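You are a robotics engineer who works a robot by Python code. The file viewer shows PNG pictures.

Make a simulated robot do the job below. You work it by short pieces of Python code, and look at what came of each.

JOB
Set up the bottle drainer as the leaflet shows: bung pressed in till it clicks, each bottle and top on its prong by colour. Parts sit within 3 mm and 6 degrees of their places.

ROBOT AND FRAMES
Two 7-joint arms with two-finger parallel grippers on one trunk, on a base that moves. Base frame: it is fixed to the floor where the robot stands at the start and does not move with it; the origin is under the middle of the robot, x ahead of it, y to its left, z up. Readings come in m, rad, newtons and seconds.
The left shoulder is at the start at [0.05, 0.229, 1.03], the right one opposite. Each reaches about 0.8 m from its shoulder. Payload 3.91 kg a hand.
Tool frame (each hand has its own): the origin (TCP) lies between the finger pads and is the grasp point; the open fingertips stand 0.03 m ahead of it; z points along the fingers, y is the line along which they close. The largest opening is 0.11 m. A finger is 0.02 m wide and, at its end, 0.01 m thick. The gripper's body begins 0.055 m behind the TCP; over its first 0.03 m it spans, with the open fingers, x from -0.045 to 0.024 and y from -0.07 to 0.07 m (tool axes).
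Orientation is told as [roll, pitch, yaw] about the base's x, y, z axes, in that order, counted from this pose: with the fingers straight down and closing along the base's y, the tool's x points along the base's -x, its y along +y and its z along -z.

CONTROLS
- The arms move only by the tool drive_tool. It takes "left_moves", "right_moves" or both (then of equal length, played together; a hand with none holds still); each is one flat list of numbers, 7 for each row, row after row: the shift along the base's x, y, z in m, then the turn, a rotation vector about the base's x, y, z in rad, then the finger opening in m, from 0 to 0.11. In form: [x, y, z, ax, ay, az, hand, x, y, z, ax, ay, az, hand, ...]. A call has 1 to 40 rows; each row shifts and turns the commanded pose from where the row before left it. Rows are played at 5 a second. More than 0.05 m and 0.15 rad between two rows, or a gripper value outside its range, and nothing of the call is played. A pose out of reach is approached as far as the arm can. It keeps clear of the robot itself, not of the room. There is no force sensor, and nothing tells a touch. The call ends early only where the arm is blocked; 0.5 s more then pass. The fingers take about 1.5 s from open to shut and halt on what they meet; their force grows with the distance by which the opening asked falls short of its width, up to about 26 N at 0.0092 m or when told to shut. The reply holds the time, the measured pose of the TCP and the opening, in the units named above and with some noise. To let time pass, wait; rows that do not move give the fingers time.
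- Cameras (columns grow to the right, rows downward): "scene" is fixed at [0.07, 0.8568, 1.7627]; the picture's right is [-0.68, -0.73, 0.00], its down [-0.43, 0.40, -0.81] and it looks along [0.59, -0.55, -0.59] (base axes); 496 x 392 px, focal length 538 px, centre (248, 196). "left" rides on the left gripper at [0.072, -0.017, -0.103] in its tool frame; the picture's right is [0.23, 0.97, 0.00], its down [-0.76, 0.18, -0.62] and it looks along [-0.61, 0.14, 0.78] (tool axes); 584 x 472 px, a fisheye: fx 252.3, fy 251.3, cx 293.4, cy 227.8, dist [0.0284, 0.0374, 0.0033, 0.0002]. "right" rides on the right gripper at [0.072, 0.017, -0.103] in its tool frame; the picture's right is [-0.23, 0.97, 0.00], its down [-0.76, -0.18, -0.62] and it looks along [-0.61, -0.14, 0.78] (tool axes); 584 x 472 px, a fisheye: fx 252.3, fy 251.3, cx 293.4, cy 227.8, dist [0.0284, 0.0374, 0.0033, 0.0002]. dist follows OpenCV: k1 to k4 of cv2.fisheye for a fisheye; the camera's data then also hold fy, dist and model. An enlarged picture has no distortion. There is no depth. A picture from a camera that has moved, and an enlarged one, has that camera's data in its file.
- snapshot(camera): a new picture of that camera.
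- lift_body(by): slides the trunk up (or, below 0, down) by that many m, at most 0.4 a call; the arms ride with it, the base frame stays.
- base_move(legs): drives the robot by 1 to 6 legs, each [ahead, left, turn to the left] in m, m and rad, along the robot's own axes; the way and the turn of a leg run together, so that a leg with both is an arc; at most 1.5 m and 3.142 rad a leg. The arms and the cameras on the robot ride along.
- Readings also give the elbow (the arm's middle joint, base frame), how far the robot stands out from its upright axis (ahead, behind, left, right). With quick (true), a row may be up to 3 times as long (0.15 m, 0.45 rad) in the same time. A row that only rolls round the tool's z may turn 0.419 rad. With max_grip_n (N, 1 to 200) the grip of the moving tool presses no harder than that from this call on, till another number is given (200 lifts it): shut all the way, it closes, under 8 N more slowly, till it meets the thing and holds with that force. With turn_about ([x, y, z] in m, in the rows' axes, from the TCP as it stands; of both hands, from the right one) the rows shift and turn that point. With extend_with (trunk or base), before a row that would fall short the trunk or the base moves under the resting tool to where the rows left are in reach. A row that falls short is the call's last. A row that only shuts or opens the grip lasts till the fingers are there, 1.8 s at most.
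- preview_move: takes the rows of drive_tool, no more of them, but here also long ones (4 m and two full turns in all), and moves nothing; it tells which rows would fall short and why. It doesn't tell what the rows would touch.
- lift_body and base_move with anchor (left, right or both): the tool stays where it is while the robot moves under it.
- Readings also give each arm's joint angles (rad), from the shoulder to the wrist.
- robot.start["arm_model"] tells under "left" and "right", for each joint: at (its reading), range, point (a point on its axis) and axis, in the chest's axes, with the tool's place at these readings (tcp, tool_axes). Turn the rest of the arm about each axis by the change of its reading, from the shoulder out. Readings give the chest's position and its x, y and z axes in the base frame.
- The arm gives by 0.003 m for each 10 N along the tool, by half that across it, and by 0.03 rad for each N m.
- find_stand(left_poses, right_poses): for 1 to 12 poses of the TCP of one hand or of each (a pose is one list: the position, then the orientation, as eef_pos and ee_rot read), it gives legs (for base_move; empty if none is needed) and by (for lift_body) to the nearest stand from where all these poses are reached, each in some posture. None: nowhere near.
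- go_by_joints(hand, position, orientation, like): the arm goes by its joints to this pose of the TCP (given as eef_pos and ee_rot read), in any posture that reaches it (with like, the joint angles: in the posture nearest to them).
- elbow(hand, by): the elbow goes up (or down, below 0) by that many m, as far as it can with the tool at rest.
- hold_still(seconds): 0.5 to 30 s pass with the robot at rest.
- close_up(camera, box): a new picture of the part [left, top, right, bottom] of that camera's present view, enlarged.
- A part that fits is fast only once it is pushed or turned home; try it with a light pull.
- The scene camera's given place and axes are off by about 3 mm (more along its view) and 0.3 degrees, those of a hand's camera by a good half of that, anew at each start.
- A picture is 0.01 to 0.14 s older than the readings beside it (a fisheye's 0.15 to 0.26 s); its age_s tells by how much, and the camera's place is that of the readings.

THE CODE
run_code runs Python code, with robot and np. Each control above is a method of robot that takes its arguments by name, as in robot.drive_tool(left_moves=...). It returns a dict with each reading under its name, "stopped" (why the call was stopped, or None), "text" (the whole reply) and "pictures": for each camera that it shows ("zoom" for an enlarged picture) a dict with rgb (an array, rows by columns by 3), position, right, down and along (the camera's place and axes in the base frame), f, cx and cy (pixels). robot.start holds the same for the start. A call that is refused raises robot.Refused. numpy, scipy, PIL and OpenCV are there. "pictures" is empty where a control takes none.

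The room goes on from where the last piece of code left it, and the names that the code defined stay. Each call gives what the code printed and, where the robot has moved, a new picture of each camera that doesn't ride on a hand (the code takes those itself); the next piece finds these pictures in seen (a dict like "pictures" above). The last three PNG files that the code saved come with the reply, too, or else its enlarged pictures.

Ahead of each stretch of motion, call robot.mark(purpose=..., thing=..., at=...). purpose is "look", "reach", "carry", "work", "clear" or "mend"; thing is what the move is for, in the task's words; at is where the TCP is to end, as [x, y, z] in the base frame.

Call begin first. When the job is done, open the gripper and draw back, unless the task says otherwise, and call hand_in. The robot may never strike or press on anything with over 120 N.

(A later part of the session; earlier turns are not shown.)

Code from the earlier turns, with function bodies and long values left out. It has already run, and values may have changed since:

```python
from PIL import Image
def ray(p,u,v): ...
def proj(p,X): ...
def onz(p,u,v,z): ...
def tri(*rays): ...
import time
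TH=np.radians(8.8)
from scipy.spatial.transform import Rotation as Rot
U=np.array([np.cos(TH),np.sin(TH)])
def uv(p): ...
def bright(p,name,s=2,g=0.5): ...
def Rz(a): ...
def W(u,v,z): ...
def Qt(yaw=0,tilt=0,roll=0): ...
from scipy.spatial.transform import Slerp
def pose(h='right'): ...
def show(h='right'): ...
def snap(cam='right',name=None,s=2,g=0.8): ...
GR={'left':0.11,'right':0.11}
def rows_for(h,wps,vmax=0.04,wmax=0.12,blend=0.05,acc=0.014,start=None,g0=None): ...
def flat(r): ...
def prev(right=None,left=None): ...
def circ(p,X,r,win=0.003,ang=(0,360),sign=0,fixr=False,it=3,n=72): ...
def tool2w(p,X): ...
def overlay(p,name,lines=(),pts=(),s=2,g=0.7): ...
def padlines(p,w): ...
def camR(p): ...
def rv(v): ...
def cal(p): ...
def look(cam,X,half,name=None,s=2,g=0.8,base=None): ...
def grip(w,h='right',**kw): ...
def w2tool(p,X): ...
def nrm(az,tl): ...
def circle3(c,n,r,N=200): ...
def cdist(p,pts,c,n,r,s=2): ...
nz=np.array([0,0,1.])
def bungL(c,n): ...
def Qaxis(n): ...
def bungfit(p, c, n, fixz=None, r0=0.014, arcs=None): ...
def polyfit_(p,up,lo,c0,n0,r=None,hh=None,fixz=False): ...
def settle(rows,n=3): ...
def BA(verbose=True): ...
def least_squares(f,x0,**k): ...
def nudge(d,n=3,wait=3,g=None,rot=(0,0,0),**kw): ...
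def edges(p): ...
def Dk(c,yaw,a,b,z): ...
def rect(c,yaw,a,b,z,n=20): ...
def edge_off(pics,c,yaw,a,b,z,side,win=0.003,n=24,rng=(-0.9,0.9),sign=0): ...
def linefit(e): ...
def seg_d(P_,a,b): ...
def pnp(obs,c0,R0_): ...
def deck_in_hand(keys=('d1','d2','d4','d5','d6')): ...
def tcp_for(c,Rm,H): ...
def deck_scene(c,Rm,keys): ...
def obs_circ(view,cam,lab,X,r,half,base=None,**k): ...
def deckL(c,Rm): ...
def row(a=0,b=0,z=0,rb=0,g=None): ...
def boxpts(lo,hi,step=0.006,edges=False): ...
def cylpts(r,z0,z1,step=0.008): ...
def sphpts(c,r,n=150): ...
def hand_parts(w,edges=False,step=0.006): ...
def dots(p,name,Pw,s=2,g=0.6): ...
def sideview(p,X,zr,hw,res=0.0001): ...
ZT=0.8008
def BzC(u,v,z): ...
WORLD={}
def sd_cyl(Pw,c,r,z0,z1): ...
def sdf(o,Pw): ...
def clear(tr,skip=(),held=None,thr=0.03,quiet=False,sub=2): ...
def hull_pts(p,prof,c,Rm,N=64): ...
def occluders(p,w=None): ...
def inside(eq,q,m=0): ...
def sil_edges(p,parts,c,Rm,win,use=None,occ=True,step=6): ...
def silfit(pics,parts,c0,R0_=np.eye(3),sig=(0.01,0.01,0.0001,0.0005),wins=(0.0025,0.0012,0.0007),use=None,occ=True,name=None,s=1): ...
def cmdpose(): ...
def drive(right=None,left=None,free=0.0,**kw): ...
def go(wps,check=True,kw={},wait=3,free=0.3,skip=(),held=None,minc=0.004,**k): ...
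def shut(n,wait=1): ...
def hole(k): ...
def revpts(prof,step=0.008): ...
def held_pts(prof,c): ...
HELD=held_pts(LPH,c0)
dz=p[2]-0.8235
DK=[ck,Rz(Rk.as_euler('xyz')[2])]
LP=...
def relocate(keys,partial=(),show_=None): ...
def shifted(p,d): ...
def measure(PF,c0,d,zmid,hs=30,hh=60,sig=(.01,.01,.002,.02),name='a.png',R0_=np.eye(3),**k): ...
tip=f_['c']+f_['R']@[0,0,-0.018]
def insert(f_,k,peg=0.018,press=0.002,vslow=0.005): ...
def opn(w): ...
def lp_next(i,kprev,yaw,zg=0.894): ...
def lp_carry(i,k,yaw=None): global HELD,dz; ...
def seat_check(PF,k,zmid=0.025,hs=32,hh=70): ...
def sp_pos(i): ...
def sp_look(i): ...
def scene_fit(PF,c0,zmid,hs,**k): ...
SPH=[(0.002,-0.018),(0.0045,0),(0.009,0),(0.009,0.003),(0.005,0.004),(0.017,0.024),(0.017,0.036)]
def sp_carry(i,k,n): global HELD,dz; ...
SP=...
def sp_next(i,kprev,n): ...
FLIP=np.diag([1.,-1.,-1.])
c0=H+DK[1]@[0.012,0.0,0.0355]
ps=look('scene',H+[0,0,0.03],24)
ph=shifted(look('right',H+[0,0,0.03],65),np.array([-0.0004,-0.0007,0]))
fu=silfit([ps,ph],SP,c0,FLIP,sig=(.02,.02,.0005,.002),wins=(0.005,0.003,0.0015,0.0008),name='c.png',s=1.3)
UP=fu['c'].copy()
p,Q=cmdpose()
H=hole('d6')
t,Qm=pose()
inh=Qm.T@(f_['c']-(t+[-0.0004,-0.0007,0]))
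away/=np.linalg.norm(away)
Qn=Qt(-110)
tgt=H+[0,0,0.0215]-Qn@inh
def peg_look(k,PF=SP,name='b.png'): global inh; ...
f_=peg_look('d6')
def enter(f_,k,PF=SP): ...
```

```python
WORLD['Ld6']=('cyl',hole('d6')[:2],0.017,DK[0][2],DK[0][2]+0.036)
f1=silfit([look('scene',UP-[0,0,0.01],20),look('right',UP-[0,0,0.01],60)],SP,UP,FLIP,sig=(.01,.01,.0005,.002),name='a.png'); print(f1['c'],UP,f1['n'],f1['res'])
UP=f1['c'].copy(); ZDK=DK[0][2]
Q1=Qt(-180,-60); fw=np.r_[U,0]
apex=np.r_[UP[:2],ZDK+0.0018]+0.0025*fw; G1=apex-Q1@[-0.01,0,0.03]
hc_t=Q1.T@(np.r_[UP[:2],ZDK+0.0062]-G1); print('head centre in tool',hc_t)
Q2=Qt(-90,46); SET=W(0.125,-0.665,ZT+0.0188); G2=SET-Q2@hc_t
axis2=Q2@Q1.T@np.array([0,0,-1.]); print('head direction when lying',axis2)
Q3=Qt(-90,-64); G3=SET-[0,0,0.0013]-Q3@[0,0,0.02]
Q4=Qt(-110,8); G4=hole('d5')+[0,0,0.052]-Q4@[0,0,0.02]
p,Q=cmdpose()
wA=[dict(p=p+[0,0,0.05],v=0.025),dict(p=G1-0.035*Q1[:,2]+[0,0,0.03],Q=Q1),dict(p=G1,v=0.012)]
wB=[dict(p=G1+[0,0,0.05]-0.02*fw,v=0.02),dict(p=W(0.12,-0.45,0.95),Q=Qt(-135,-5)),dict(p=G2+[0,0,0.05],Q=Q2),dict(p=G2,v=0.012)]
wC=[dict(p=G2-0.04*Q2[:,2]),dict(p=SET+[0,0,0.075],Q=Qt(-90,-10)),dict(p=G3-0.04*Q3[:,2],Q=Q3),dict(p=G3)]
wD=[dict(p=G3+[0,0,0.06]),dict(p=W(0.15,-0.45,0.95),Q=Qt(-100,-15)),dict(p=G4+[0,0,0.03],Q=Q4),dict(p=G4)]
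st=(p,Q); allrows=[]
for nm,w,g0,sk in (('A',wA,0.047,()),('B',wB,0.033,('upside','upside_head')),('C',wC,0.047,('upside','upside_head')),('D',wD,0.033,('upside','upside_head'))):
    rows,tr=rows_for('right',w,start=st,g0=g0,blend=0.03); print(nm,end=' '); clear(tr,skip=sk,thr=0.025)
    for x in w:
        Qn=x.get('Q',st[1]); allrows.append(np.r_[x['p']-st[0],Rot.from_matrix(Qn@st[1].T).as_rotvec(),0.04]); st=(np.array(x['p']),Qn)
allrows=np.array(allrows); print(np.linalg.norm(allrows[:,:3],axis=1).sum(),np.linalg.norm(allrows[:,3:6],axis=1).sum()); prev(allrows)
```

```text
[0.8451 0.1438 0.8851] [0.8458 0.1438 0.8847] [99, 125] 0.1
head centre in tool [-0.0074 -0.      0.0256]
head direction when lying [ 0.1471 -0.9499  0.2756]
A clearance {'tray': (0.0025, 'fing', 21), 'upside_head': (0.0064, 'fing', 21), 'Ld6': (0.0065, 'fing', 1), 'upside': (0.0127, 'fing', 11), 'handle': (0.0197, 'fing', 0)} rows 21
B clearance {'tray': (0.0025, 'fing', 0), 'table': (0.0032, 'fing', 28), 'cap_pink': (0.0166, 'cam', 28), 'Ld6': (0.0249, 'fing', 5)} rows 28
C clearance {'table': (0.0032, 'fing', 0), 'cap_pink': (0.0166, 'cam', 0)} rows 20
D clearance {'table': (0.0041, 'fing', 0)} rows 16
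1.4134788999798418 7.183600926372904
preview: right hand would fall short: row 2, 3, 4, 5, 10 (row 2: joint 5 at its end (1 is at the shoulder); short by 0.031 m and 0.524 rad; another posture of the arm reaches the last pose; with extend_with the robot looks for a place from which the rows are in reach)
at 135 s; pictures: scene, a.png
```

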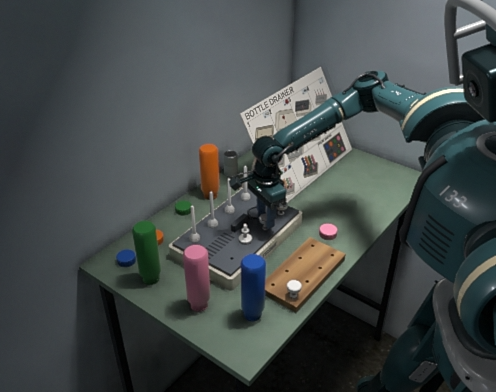

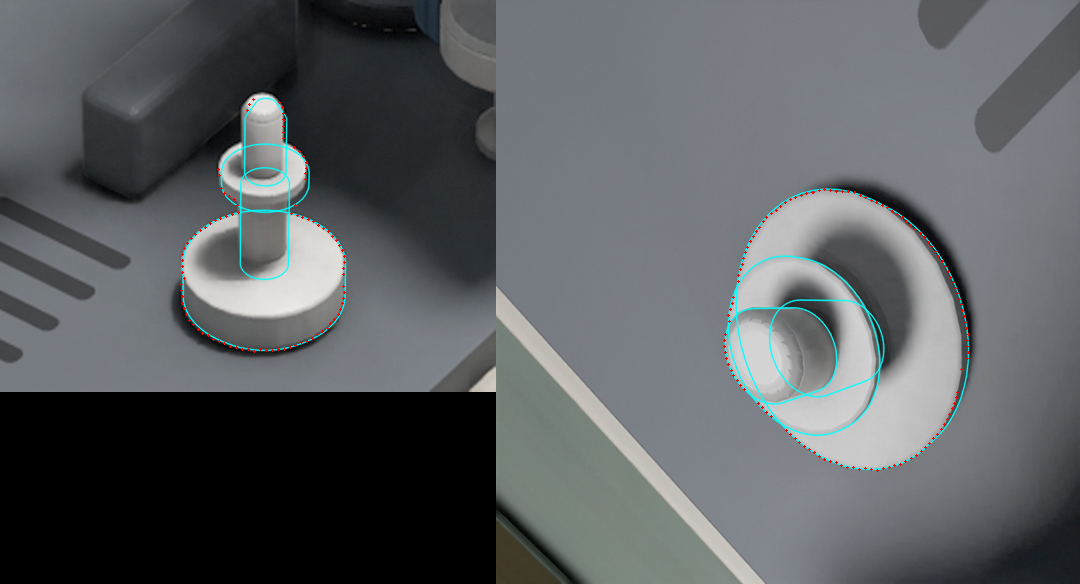

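```python
def longrows(st,ws,g=0.04):
    out=[]
    for x in ws:
        Qn=x.get('Q',st[1]); pn=np.array(x.get('p',st[0])); out.append(np.r_[pn-st[0],Rot.from_matrix(Qn@st[1].T).as_rotvec(),g]); st=(pn,Qn)
    return np.array(out)
def pv(ws,st=None):
    t=robot.preview_move(right_moves=flat(longrows(st or cmdpose(),ws)))['text']; return 'OK' if 'every row' in t else t[28:125]
def pick1(al,tl,camup):
    Q1=Qt(al-180,-tl) if camup else Qt(al,tl); fw=Rz(TH+np.radians(al))@[1,0,0]
    off=0.0025 if tl>50 else 0.0
    apex=np.r_[UP[:2],ZDK+0.0018]+off*fw; G1=apex-Q1@[-0.01 if camup else 0.01,0,0.03]
    return Q1,G1,[dict(p=p+[0,0,0.05],v=0.025),dict(p=G1-0.035*Q1[:,2]+[0,0,0.03],Q=Q1),dict(p=G1,v=0.012)]
p,Q=cmdpose(); t0=time.time()
for al in (-30,0,15,30,45,60,90):
    for tl,cu_ in ((58,True),(50,True),(45,False),(38,False)):
        Q1,G1,w=pick1(al,tl,cu_); rows,tr=rows_for('right',[dict(p=G1)],start=(G1-0.01*Q1[:,2],Q1),g0=0.047); cl=clear(tr,skip=('tray','upside','upside_head'),quiet=True,thr=0.02)
        print(al,tl,cu_,pv(w),{k:v[0] for k,v in cl.items()})
print(time.time()-t0)
```

```text
-30 58 True OK {'bot_blue': -0.01}
-30 50 True OK {'bot_blue': 0.0051}
-30 45 False OK {'bot_blue': 0.0114}
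-30 38 False OK {'bot_blue': 0.017}
0 58 True  row 2, 3 (row 2: joint 3, 5 at its end (1 is at the shoulder); short by 0.024 m and 0.419 rad; a {}
0 50 True OK {}
0 45 False OK {}
0 38 False OK {}
15 58 True  row 2, 3 (row 2: joint 5 at its end (1 is at the shoulder); short by 0.025 m and 0.419 rad; anot {'Ld6': 0.0163}
15 50 True  row 2, 3 (row 2: joint 5 at its end (1 is at the shoulder); short by 0.015 m and 0.244 rad; anot {'Ld6': 0.0163}
15 45 False  row 2, 3 (row 2: joint 3, 5 at its end (1 is at the shoulder); short by 0.003 m and 0.122 rad; a {'Ld6': 0.0163, 'handle': 0.0192}
15 38 False OK {'Ld6': 0.0164, 'handle': 0.0176}
30 58 True OK {'Ld6': 0.0066, 'handle': 0.0131}
30 50 True  row 3 (row 3: joint 5 at its end (1 is at the shoulder); short by 0.049 m and 0.0 rad; another p {'Ld6': 0.007, 'handle': 0.0133}
30 45 False  row 2, 3 (row 2: joint 5 at its end (1 is at the shoulder); short by 0.008 m and 0.279 rad; anot {'handle': 0.0122, 'Ld6': 0.0087}
30 38 False OK {'handle': 0.0108, 'Ld6': 0.0122}
45 58 True OK {'handle': 0.0079, 'Ld6': -0.0021}
45 50 True OK {'handle': 0.0081, 'Ld6': 0.0034}
45 45 False OK {'handle': 0.0071, 'Ld6': 0.008}
45 38 False OK {'handle': 0.006, 'Ld6': 0.0145}
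60 58 True OK {'handle': 0.0056, 'Ld6': -0.001}
60 50 True OK {'handle': 0.0056, 'Ld6': 0.0084}
60 45 False OK {'handle': 0.0056, 'Ld6': 0.0139}
60 38 False OK {'handle': 0.0056}
90 58 True OK {'handle': 0.0026, 'Ld7': 0.0083, 'Ld6': -0.001}
90 50 True OK {'handle': 0.0026, 'Ld6': 0.0064}
90 45 False OK {'handle': 0.0027, 'Ld7': 0.0003, 'Ld6': 0.016}
90 38 False OK {'handle': 0.0027, 'Ld7': 0.0171}
7.66530179977417
at 135 s; pictures: scene
```

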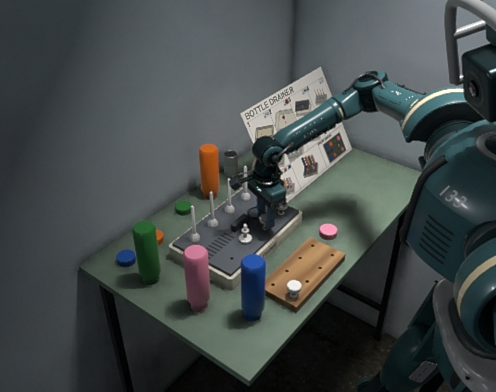

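```python
def chain(var,al,t1,be,loc,t3,psi4):
    Q1,G1,wA=pick1(al,t1,var=='R'); hc=Q1.T@(np.r_[UP[:2],ZDK+0.0062]-G1); t2=106-t1; fw=Rz(TH+np.radians(al))@[1,0,0]
    Q2=Qt(be,t2) if var=='R' else Qt(be-180,-t2); SET=W(*loc,ZT+0.0188); G2=SET-Q2@hc
    psi=be if var=='R' else be-180; sg=1 if var=='R' else -1
    Q3=Qt(psi,-sg*t3); G3=SET-[0,0,0.0013]-Q3@[0,0,0.02]; Q4=Qt(psi4,sg*(72-t3)); G4=hole('d5')+[0,0,0.052]-Q4@[0,0,0.02]
    mid=lambda A,B,f=0.5:Slerp([0,1],Rot.from_matrix([A,B]))(f).as_matrix()
    wB=[dict(p=G1+[0,0,0.05]-0.02*fw,v=0.02),dict(p=W(0.15,-0.46,0.945),Q=mid(Q1,Q2)),dict(p=G2+[0,0,0.05],Q=Q2),dict(p=G2,v=0.012)]
    wC=[dict(p=G2-0.035*Q2[:,2]+[0,0,0.01]),dict(p=SET+[0,0,0.08],Q=mid(Q2,Q3)),dict(p=G3-0.04*Q3[:,2],Q=Q3),dict(p=G3)]
    wD=[dict(p=G3+[0,0,0.06]),dict(p=W(0.16,-0.46,0.95),Q=mid(Q3,Q4)),dict(p=G4+[0,0,0.03],Q=Q4),dict(p=G4)]
    return wA,wB,wC,wD,SET,hc
def chain_clear(ws):
    st=cmdpose(); out={}
    for w,g0,sk in zip(ws,(0.047,0.033,0.047,0.033),((),)+(('upside','upside_head'),)*3):
        rows,tr=rows_for('right',w,start=st,g0=g0,blend=0.03); st=(tr[0][-1],tr[1][-1])
        for k,v in clear(tr,skip=sk+('table',),thr=0.02,quiet=True,sub=1).items():
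            if k not in ('upside_head','Ld6','handle','upside') and not (k=='tray' and v[1]=='fing' and v[0]>0.001): out[k]=min(out.get(k,1),v[0])
    return out
for var,al,t1,t3 in (('R',-15,56,58),('F',-15,45,48)):
    for be in (-150,-120,-90,-60,30,60,90,120):
        for loc in ((0.12,-0.66),):
            ws=chain(var,al,t1,be,loc,t3,-100)[:4]
            try: res=pv(sum(ws,[]))
            except robot.Refused as e: res='refused '+str(e)[:40]
            print(var,be,loc,res,chain_clear(ws) if res=='OK' else '')
```

```text
R -150 (0.12, -0.66)  row 11, 14, 15 (row 11: joint 2, 3 at its end (1 is at the shoulder); short by 0.03 m and 0.017  
R -120 (0.12, -0.66) OK {'tray': 0.0056}
R -90 (0.12, -0.66) OK {'cap_pink': 0.0059}
R -60 (0.12, -0.66)  row 10 (row 10: joint 7 at its end (1 is at the shoulder); short by 0.007 m and 0.087 rad; anoth 
R 30 (0.12, -0.66)  row 5, 6, 12, 13, 14, 15 (row 5: joint 5, 7 at its end (1 is at the shoulder); short by 0.063 m  
R 60 (0.12, -0.66)  row 6, 7, 8, 9, 10, 11, 12, 13, 14, 15 (row 6: joint 7 at its end (1 is at the shoulder); short  
R 90 (0.12, -0.66) OK {}
R 120 (0.12, -0.66)  row 13, 15 (row 13: joint 3, 5 at its end (1 is at the shoulder); short by 0.2 m and 1.292 rad;  
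F -150 (0.12, -0.66)  row 6, 7, 8, 9, 10, 11 (row 6: joint 7 at its end (1 is at the shoulder); short by 0.038 m and 0 
F -120 (0.12, -0.66)  row 6, 7, 8, 9, 10, 11, 12, 13 (row 6: joint 3, 7 at its end (1 is at the shoulder); short by 0. 
F -90 (0.12, -0.66)  row 6, 7, 8, 9, 10, 11, 12, 13, 14, 15 (row 6: joint 3, 7 at its end (1 is at the shoulder); sho 
F -60 (0.12, -0.66)  row 6, 7, 8, 9, 10, 11, 12, 13, 14, 15 (row 6: joint 3, 7 at its end (1 is at the shoulder); sho 
F 30 (0.12, -0.66)  row 7, 8, 9, 10, 11, 12, 13, 14 (row 7: joint 3, 5 at its end (1 is at the shoulder); short by 0 
F 60 (0.12, -0.66) OK {'tray': 0.0122}
F 90 (0.12, -0.66) OK {'cap_pink': 0.0119}
F 120 (0.12, -0.66)  row 7, 8 (row 7: joint 6 at its end (1 is at the shoulder); short by 0.038 m and 0.0 rad; anothe
at 135 s; pictures: scene
```

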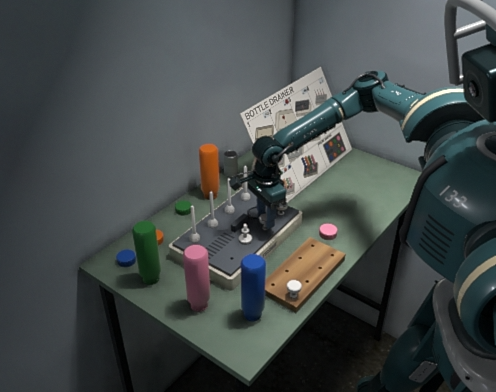

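```python
for be in (-105,-97,-90,-80):
    ws=chain('R',-15,56,be,(0.12,-0.685),58,-100)[:4]; res=pv(sum(ws,[])); print(be,res,chain_clear(ws))
wA,wB,wC,wD,SET,hc_t=chain('R',-15,56,-97,(0.12,-0.685),58,-100)
robot.mark(purpose='clear',thing='short prong 3',at=[float(x) for x in wA[0]['p']])
opn(0.047)
robot.mark(purpose='mend',thing='short prong 2',at=[float(x) for x in wA[-1]['p']])
wA[-1]['p']=wA[-1]['p']+[0,0,0.0005]
go(wA,blend=0.03,skip=('tray',),minc=0.003); show()
ph=look('right',UP-[0,0,0.02],70); ps=look('scene',UP-[0,0,0.02],24)
f1=silfit([ph],SP,UP,FLIP,sig=(.01,.01,.0005,.002),name='a.png',s=1.5); print(f1['c'],UP,f1['n'],f1['res'],'head centre in tool',w2tool(ph,f1['c']-[0,0,0.0295]),hc_t,'apex z',tool2w(ph,[-0.01,0,0.03])[2]-ZDK)
bright(ps,'b.png',2,0.6)
```

```text
-105 OK {'tray': 0.0168}
-97 OK {'cap_pink': 0.0124}
-90 OK {'cap_pink': 0.0063}
-80  row 10 (row 10: joint 1, 3 at its end (1 is at the shoulder); short by 0.007 m and 0.07 rad; ano {'cap_pink': 0.0066}
clearance {'Ld6': (0.0065, 'fing', 1), 'upside_head': (0.0065, 'fing', 21), 'upside': (0.0085, 'fing', 11)} rows 22
right t 140.6 p [0.8289 0.1442 0.8761] uv [ 0.228  -0.2887] rpy [-0.001  0.976  3.035] w 0.0468 q [ 1.22  0.79 -2.07  1.87 -2.86  1.66  2.4 ] elb [ 0.146 -0.479  1.16 ] chest [0.285, 0.075, 1.2506]
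[0.8477 0.1423 0.8851] [0.8451 0.1438 0.8851] [144] 0.074 head centre in tool [-0.0067  0.0001  0.0271] [-0.0078 -0.      0.0255] apex z 0.002638474522010492
at 141 s; pictures: scene, a.png, b.png
```

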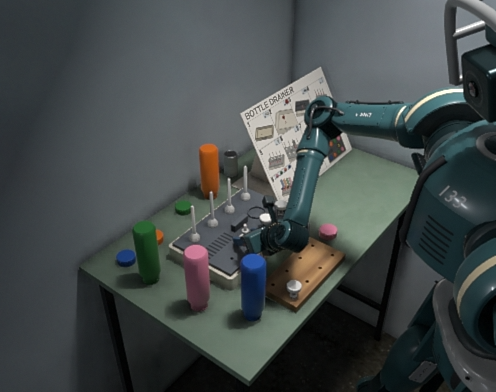

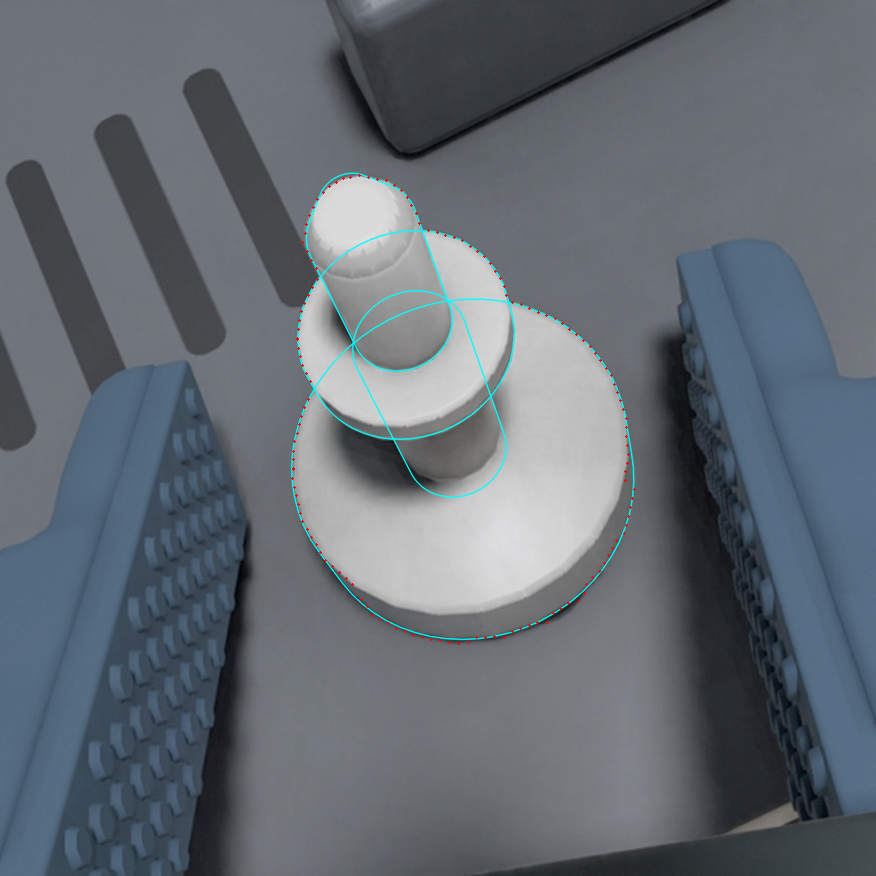

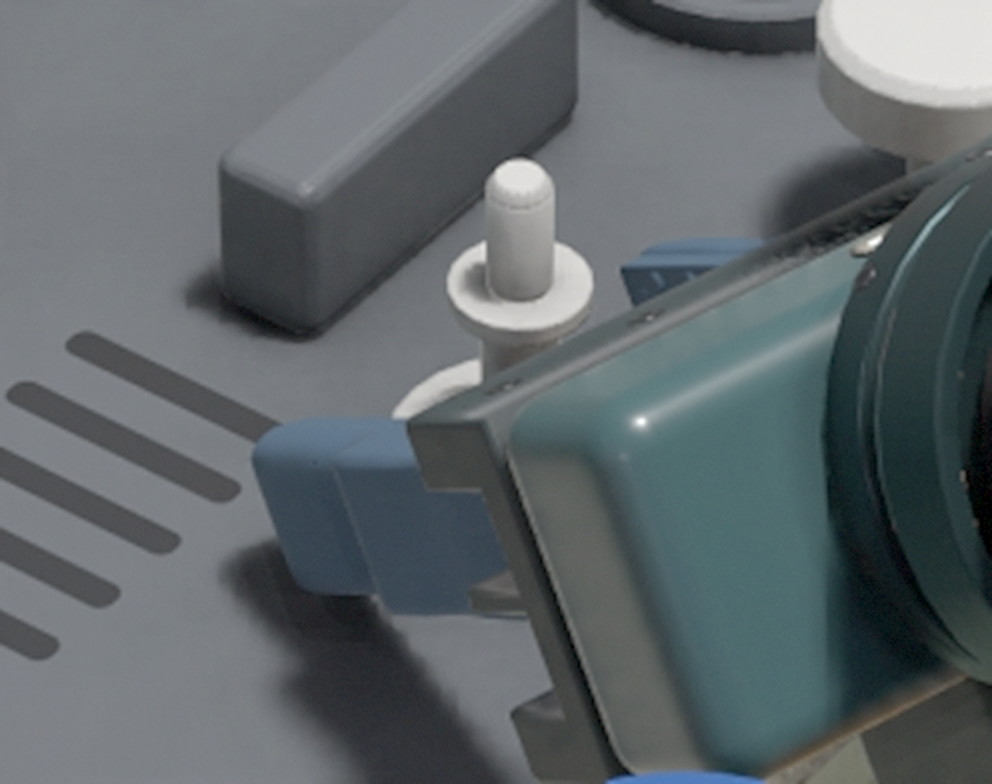

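```python
fw=Rz(TH+np.radians(-15))@[1,0,0]
nudge(0.0016*fw+[0,0,-0.0006],n=1,wait=1); shut(8); show()
ph=look('right',UP-[0,0,0.02],70); f1=silfit([ph],SP,f1['c'],FLIP,sig=(.01,.01,.002,.02),name='a.png',s=1.5)
t,Q=ph['tcp']; INH=(Q.T@(f1['c']-t),Q.T@f1['R']); hc_t=INH[0]+INH[1]@[0,0,0.0295]; print(hc_t,np.degrees(f1['R'][:2,2]),f1['n'],f1['res'])
```

```text
right t 142.7 p [0.8291 0.1446 0.8748] uv [ 0.2283 -0.2883] rpy [0.    0.976 3.035] w 0.0331 q [ 1.22  0.79 -2.07  1.87 -2.86  1.65  2.4 ] elb [ 0.146 -0.48   1.159] chest [0.2849, 0.075, 1.2506]
[-0.0118 -0.0017  0.0351] [-1.3694  0.234 ] [99] 0.159
at 143 s; pictures: scene, a.png
```

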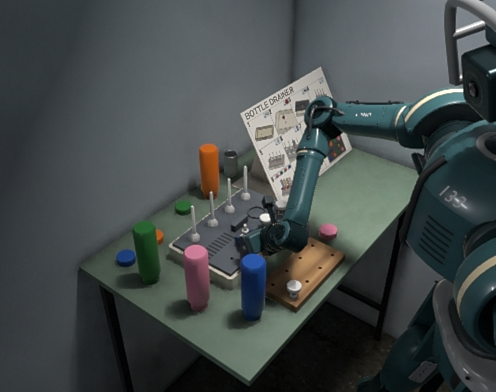

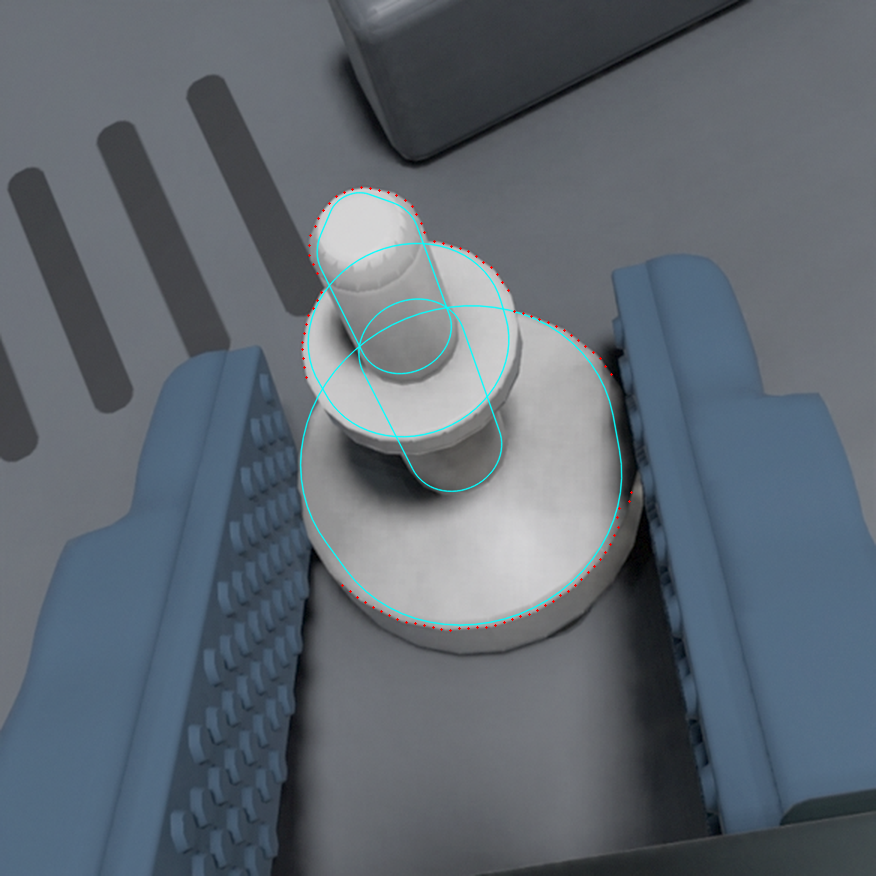

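```python
import inspect
print(SP, SPH, FLIP, LP)
s=snap('scene','a.png'); r=snap('right','b.png')
```

```text
[[(0.009, 0), (0.009, 0.003)], [(0.005, 0.003), (0.005, 0.0248)], [(0.0169, 0.0248), (0.0169, 0.0335), (0.015, 0.0355)], [(0.00425, 0), (0.00425, -0.014), (0.0022, -0.018)]] [(0.002, -0.018), (0.0045, 0), (0.009, 0), (0.009, 0.003), (0.005, 0.004), (0.017, 0.024), (0.017, 0.036)] [[ 1.  0.  0.]
 [ 0. -1.  0.]
 [ 0.  0. -1.]] [[(0.0135, 0), (0.0135, 0.009), (0.005, 0.022)], [(0.0049, 0.022), (0.004, 0.105), (0.002, 0.109)], [(0.00425, 0), (0.00425, -0.014), (0.0022, -0.018)]]
at 143 s; pictures: a.png, b.png
```

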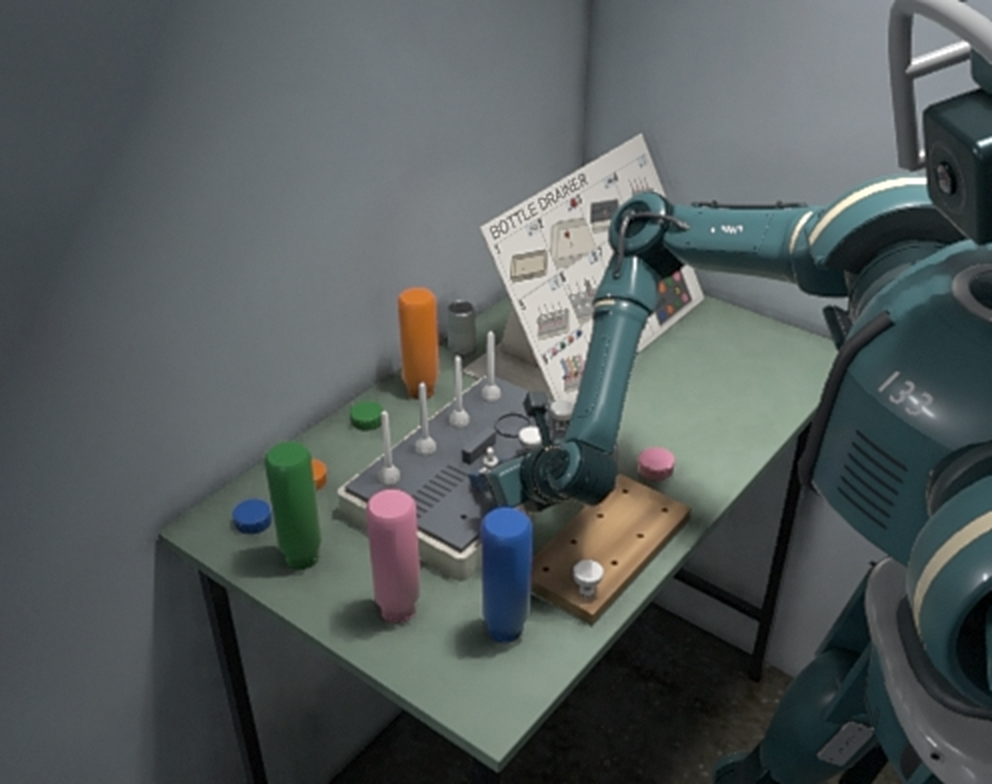

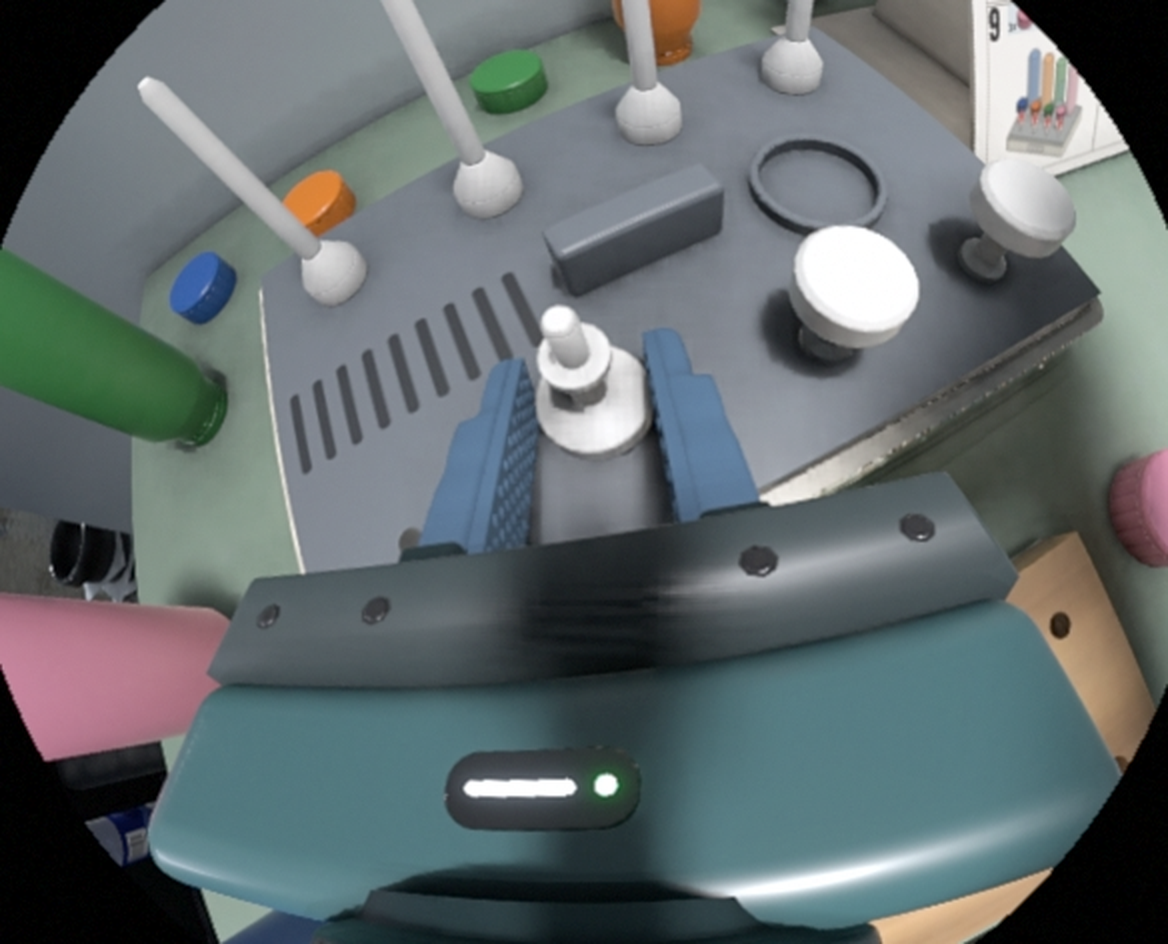

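```python
np.set_printoptions(precision=4,suppress=True)
show()
for nm,ws in (('B',wB),('C',wC),('D',wD)):
    for w in ws: print(nm,np.round(np.r_[uv(w['p']),w['p'][2]],4),{k:(np.round(v[:,2],2) if k=='Q' else v) for k,v in w.items() if k!='p'})
print(SET,hc_t,UP,ZDK,ZT)
t,Q=pose()
hc_t=Q.T@(np.r_[UP[:2],ZDK+0.0062]-t); print('hc',hc_t)
Pw=np.r_[UP[:2],ZDK+0.0355]+revpts(SPH)@FLIP.T
HELD=(Pw-t)@Q
rows,tr=rows_for('right',wB,start=cmdpose())
clear((tr[0],tr[1],np.full(len(tr[0]),0.0331)),skip=('upside','upside_head'),held=HELD)
print(pv(wB+wC+wD))
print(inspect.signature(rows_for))
p_=look('right',t+Q@hc_t,45,'a.png')
```

```text
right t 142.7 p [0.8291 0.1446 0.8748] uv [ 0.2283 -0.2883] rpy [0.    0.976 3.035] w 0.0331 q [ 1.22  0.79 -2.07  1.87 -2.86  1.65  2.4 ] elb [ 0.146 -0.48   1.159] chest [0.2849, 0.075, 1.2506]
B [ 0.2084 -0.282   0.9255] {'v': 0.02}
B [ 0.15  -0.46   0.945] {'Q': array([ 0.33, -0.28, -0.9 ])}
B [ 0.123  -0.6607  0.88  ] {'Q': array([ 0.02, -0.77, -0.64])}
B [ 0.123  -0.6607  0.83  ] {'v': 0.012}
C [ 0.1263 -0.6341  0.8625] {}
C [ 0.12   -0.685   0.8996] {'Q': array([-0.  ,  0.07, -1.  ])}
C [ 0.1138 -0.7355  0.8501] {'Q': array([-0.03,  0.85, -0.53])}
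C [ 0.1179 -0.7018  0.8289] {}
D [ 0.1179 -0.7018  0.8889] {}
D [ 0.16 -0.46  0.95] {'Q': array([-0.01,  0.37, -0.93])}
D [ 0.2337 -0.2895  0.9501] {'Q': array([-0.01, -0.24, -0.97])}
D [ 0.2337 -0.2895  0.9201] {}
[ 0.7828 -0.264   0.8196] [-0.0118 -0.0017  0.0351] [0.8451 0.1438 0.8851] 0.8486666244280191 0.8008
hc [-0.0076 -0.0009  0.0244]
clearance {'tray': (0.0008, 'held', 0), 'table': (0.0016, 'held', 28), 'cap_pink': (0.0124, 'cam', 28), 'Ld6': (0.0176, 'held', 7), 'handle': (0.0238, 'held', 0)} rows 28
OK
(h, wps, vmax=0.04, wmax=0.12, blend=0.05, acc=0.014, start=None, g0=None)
at 143 s; pictures: scene, a.png
```

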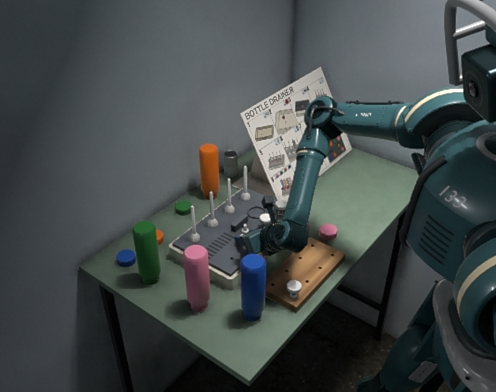

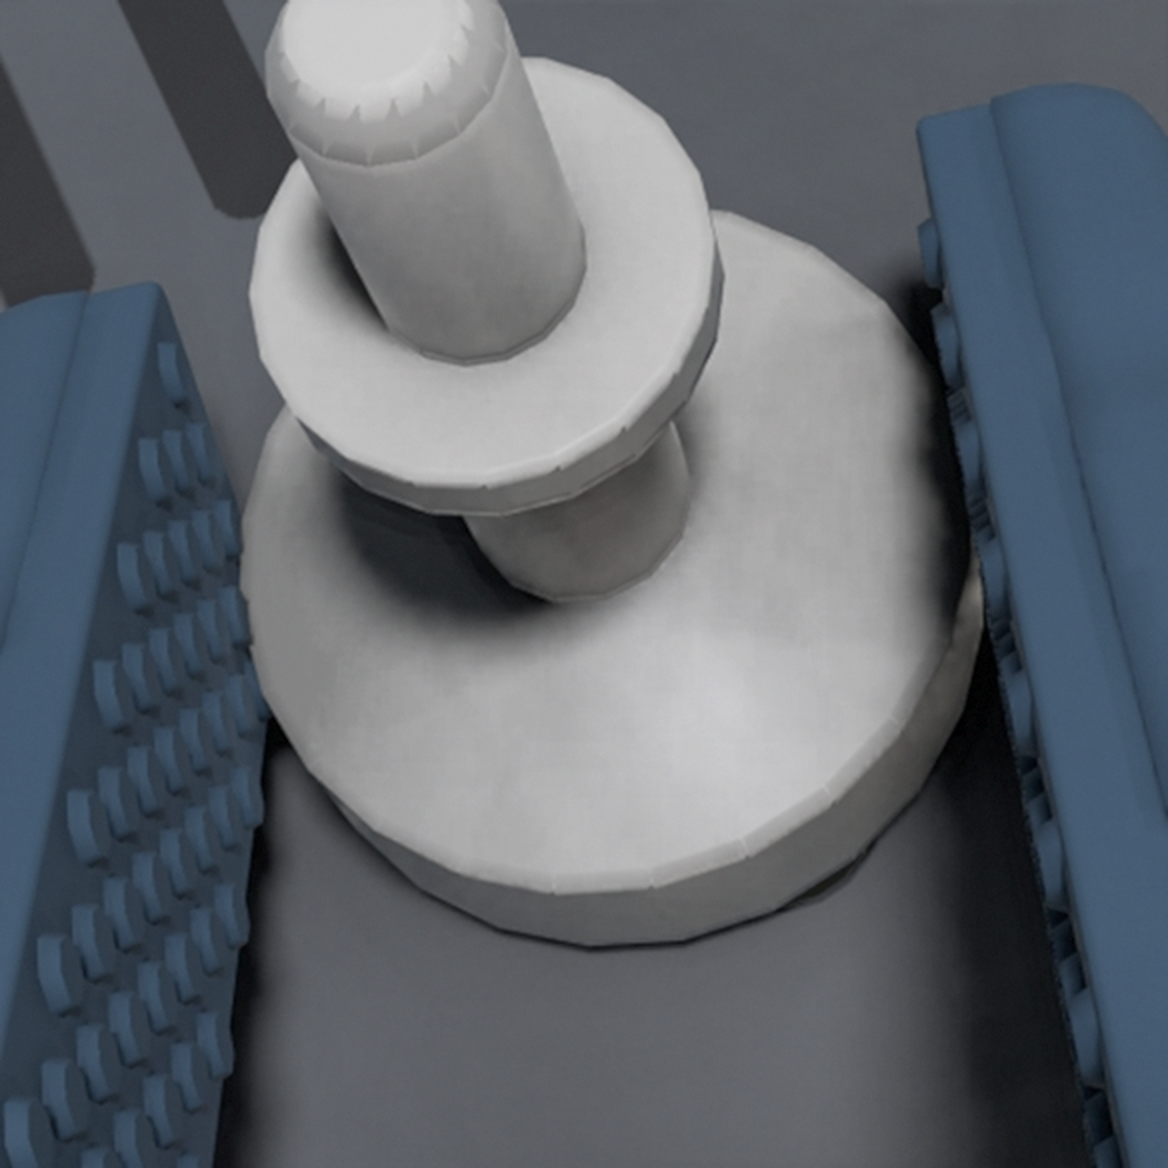

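```python
robot.mark(purpose='mend',thing='short prong',at=list(map(float,wB[-1]['p'])))
ws=wB[:3]+[dict(p=wB[3]['p']+[0,0,0.012],v=0.02)]
r=go(ws,held=HELD,skip=('upside','upside_head','tray'))
show(); t,Q=pose()
ph=look('right',t+Q@hc_t,60,'a.png'); ps=look('scene',t+Q@hc_t,25,'b.png')
```

```text
clearance {'table': (0.0136, 'held', 26)} rows 26
right t 148.6 p [ 0.7826 -0.2396  0.8409] uv [ 0.1235 -0.6609] rpy [ 0.002 -0.871 -1.544] w 0.0331 q [ 1.15  1.46 -2.18  1.78 -2.19  1.45 -0.14] elb [ 0.064 -0.658  1.217] chest [0.2845, 0.0749, 1.2486]
at 149 s; pictures: scene, a.png, b.png
```

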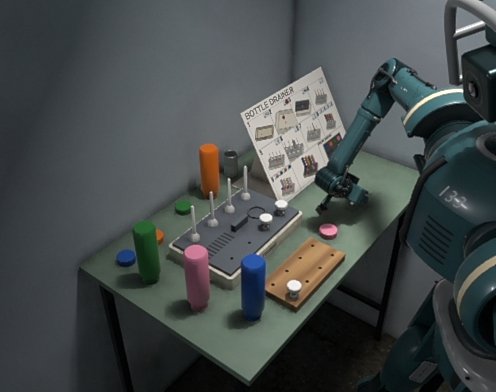

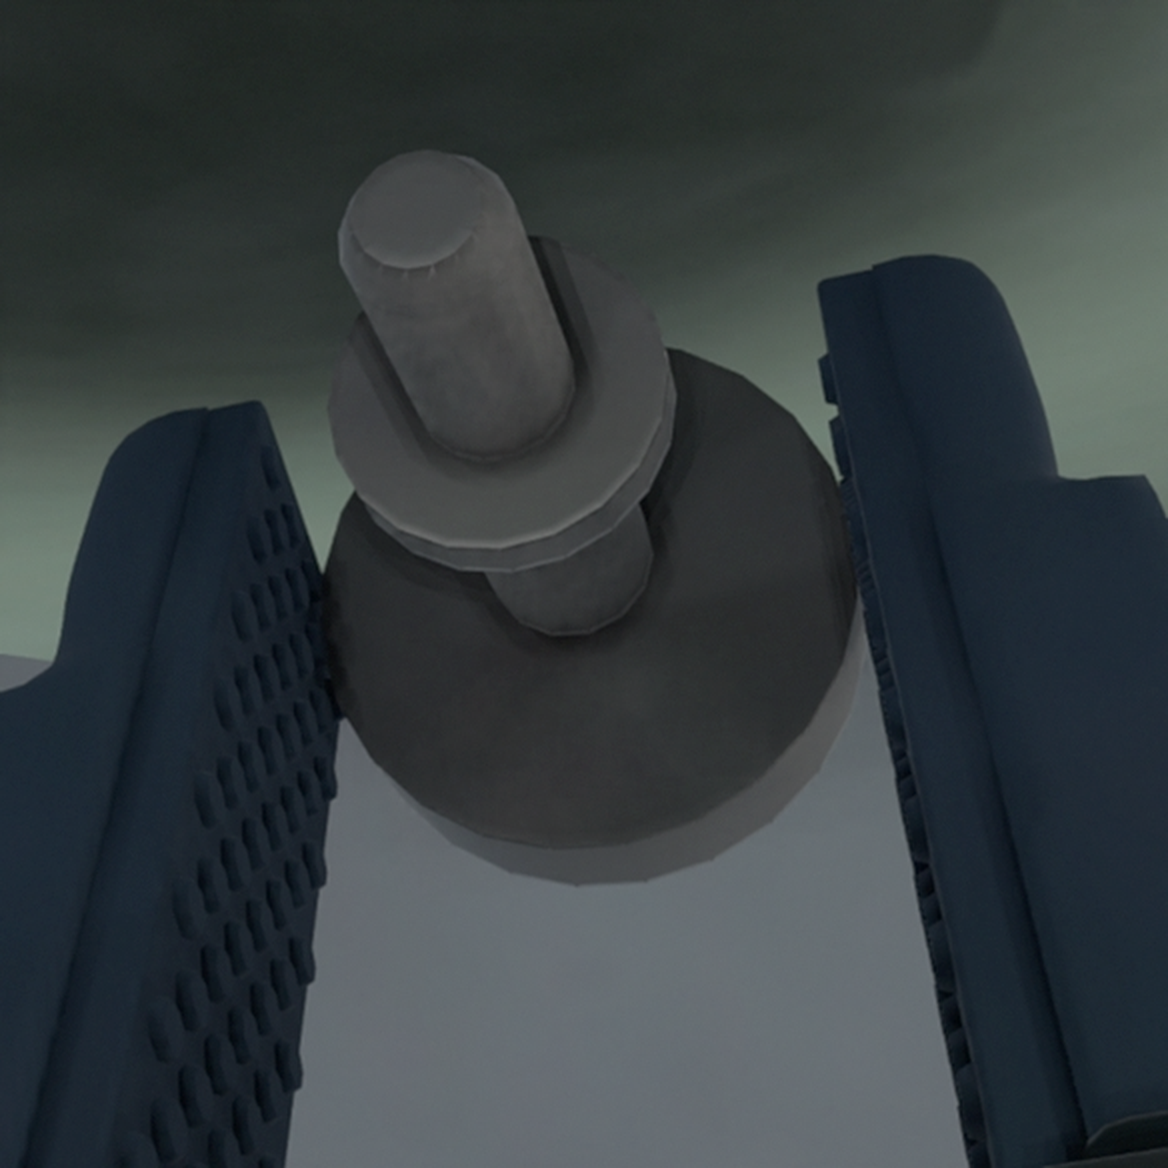

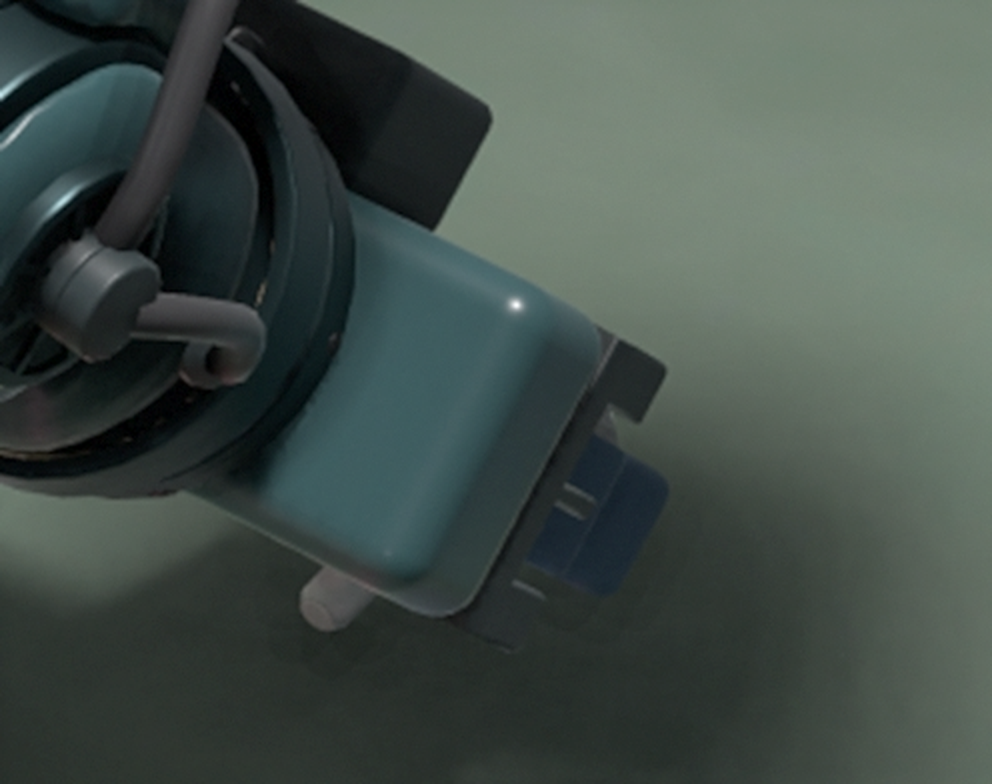

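```python
t,Q=pose()
Q1_=Qt(-195,-56)
Rp=Q@Q1_.T@FLIP
c0=t+Q@hc_t-Rp@[0,0,0.0293]
f=silfit([ph,ps],SP,c0,Rp,sig=(.003,.003,.003,.05),name='a.png',s=1)
print(f['c'],f['R'][:,2],f['n'],f['res'],f['grow'],c0)
for nm,(r_,h_) in dict(head=(0.0169,0.0248),head2=(0.0169,0.0335),tip=(0.00425,-0.015),fl=(0.009,0)).items():
    C=circle3(f['c']+f['R']@[0,0,h_],f['R'][:,2],r_); print(nm,(C[:,2].min()-ZT)*1e3)
print((t+hand_parts(0.033)['fing']@Q.T)[:,2].min()-ZT)
tip=tri([ph,ps],[np.array([412,205])/2,np.array([316,612])/2]); print(tip, f['c']+f['R']@[0,0,-0.018])
```

```text
[ 0.7823 -0.2337  0.8222] [ 0.0294 -0.9563  0.2909] [123, 8] 0.062 -0.12 [ 0.7816 -0.235   0.8229]
head 12.473547794914609
head2 15.00402933269418
tip 13.000033591334947
fl 12.818436313059344
0.01309366863098027
Traceback (most recent call last):
  File "code86", line 10, in <module>
    tip=tri([ph,ps],[np.array([412,205])/2,np.array([316,612])/2]); print(tip, f['c']+f['R']@[0,0,-0.018])
  File "code5", line 26, in tri
    M=np.eye(3)-np.outer(d,d);A+=M;b+=M@o
                ~~~~~~~~^^^^^
TypeError: unsupported operand type(s) for *: 'dict' and 'dict'
at 149 s; pictures: a.png
```

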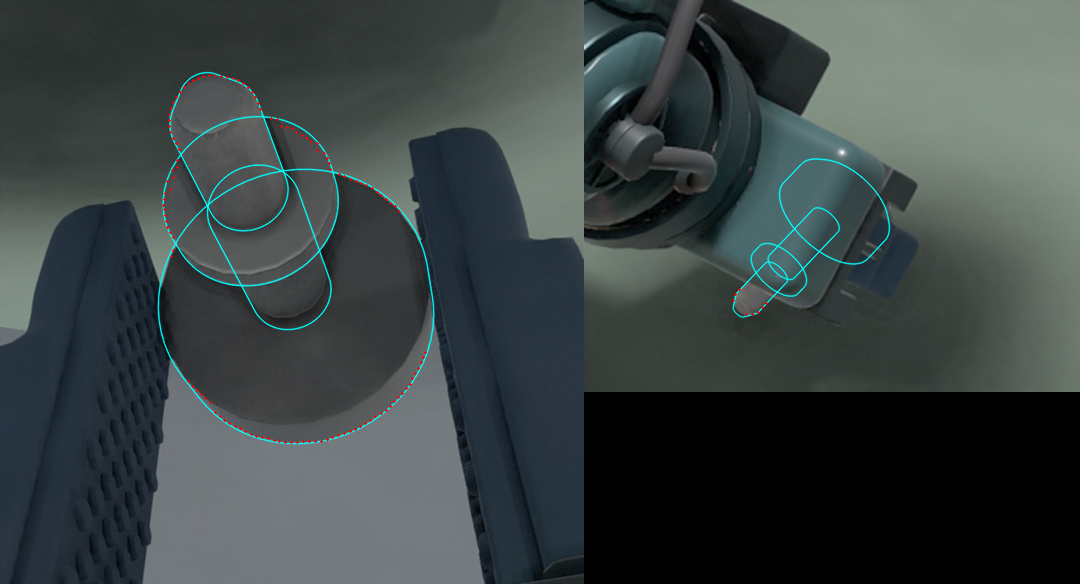

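```python
t0=pose()[0]; c_=cmdpose()[0]
nudge([0,0,-0.0120+(t0[2]-c_[2])*0.5],n=3,wait=2)
print('went',(pose()[0]-t0)*1e3)
drive(right=settle(np.array([[0,0,0,0,0,0,0.048]]),3))
show(); t,Q=pose()
LY=dict(c=f['c']+[0,0,-0.0125],R=f['R'])
ph=look('right',t+Q@hc_t,60); ps=look('scene',t+Q@hc_t,25)
f=silfit([ph,ps],SP,LY['c'],LY['R'],sig=(.005,.005,.001,.05),name='a.png',s=1,wins=(0.004,0.0025,0.0012,0.0007))
print(f['c'],f['R'][:,2],f['n'],f['res'],f['grow'],LY)
```

```text
went [ -0.6   0.3 -12.7]
right t 150.9 p [ 0.7826 -0.2394  0.8279] uv [ 0.1236 -0.6607] rpy [ 0.002 -0.871 -1.544] w 0.048 q [ 1.12  1.42 -2.19  1.74 -2.18  1.42 -0.13] elb [ 0.068 -0.653  1.213] chest [0.2845, 0.0749, 1.2486]
[ 0.7823 -0.2337  0.8075] [ 0.0538 -0.9493  0.3096] [174, 10] 0.068 -0.14 {'c': array([ 0.7823, -0.2337,  0.8097]), 'R': array([[-0.1074,  0.9938,  0.0294],
       [-0.2923, -0.0033, -0.9563],
       [-0.9503, -0.1113,  0.2909]])}
at 151 s; pictures: scene, a.png
```

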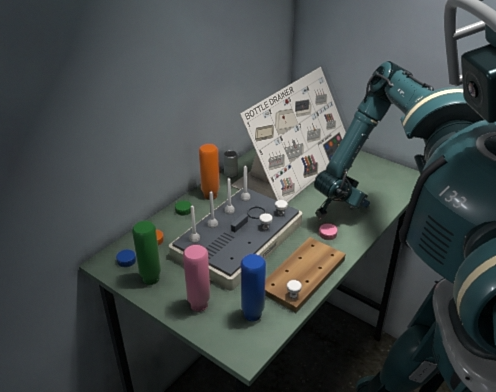

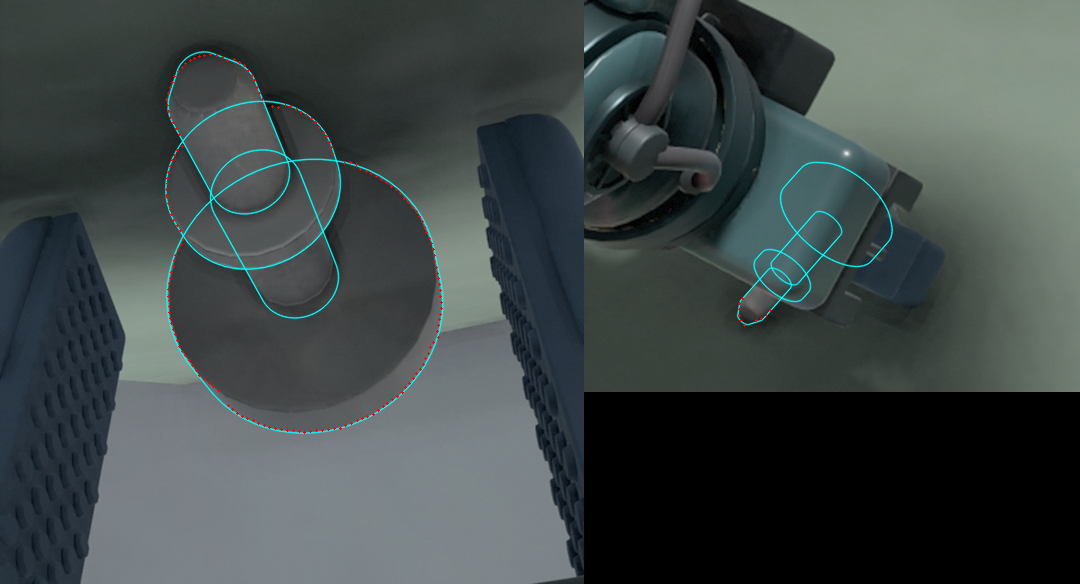

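```python
ph=look('right',t+Q@hc_t,60); ps=look('scene',t+Q@hc_t,25)
f2=silfit([ph,ps],SP,f['c'],f['R'],sig=(.005,.005,.001,.05),s=1,wins=(0.004,0.0025,0.0012,0.0007))
print(f2['c'],f2['R'][:,2],f2['n'],f2['res'])
LY=f2
WORLD.pop('upside',None); WORLD.pop('upside_head',None)
HC=LY['c']+LY['R']@[0,0,0.0293]; ax=LY['R'][:,2]
be=np.degrees(np.arctan2(ax[1],ax[0])-TH); print('HC',HC,uv(HC),be,np.degrees(np.arcsin(ax[2])))
Q2=cmdpose()[1]; G2=cmdpose()[0]
Q3=Qt(be,-58); G3=HC-Q3@[0,0,0.02]
mid=lambda A,B,f=0.5:Slerp([0,1],Rot.from_matrix([A,B]))(f).as_matrix()
wC=[dict(p=G2-0.03*Q2[:,2]+[0,0,0.012],v=0.025),dict(p=HC+[0,0,0.075],Q=mid(Q2,Q3)),dict(p=G3-0.03*Q3[:,2],Q=Q3)]
rows,tr=rows_for('right',wC+[dict(p=G3)],start=cmdpose())
WORLD['lying']=('box',HC-0.018*ax,LY['R'],np.array([0.017,0.017,0.027]))
clear(tr); print(pv(wC+[dict(p=G3)]))
print((G3+hand_parts(0.048)['fing']@Q3.T)[:,2].min()-ZT)
```

```text
[ 0.7823 -0.2337  0.8075] [ 0.0538 -0.9494  0.3096] [175, 10] 0.069
HC [ 0.7839 -0.2615  0.8165] [ 0.1214 -0.6827] -95.55857429391541 18.032459131391537
clearance {'table': (0.0015, 'fing', 0), 'lying': (0.0032, 'fing', 1), 'cap_pink': (0.0123, 'cam', 0), 'tray': (0.0246, 'cam', 1)} rows 20
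OK
0.0019591471898224855
at 151 s; pictures: scene, 628_zoom.png, 629_zoom.png
```

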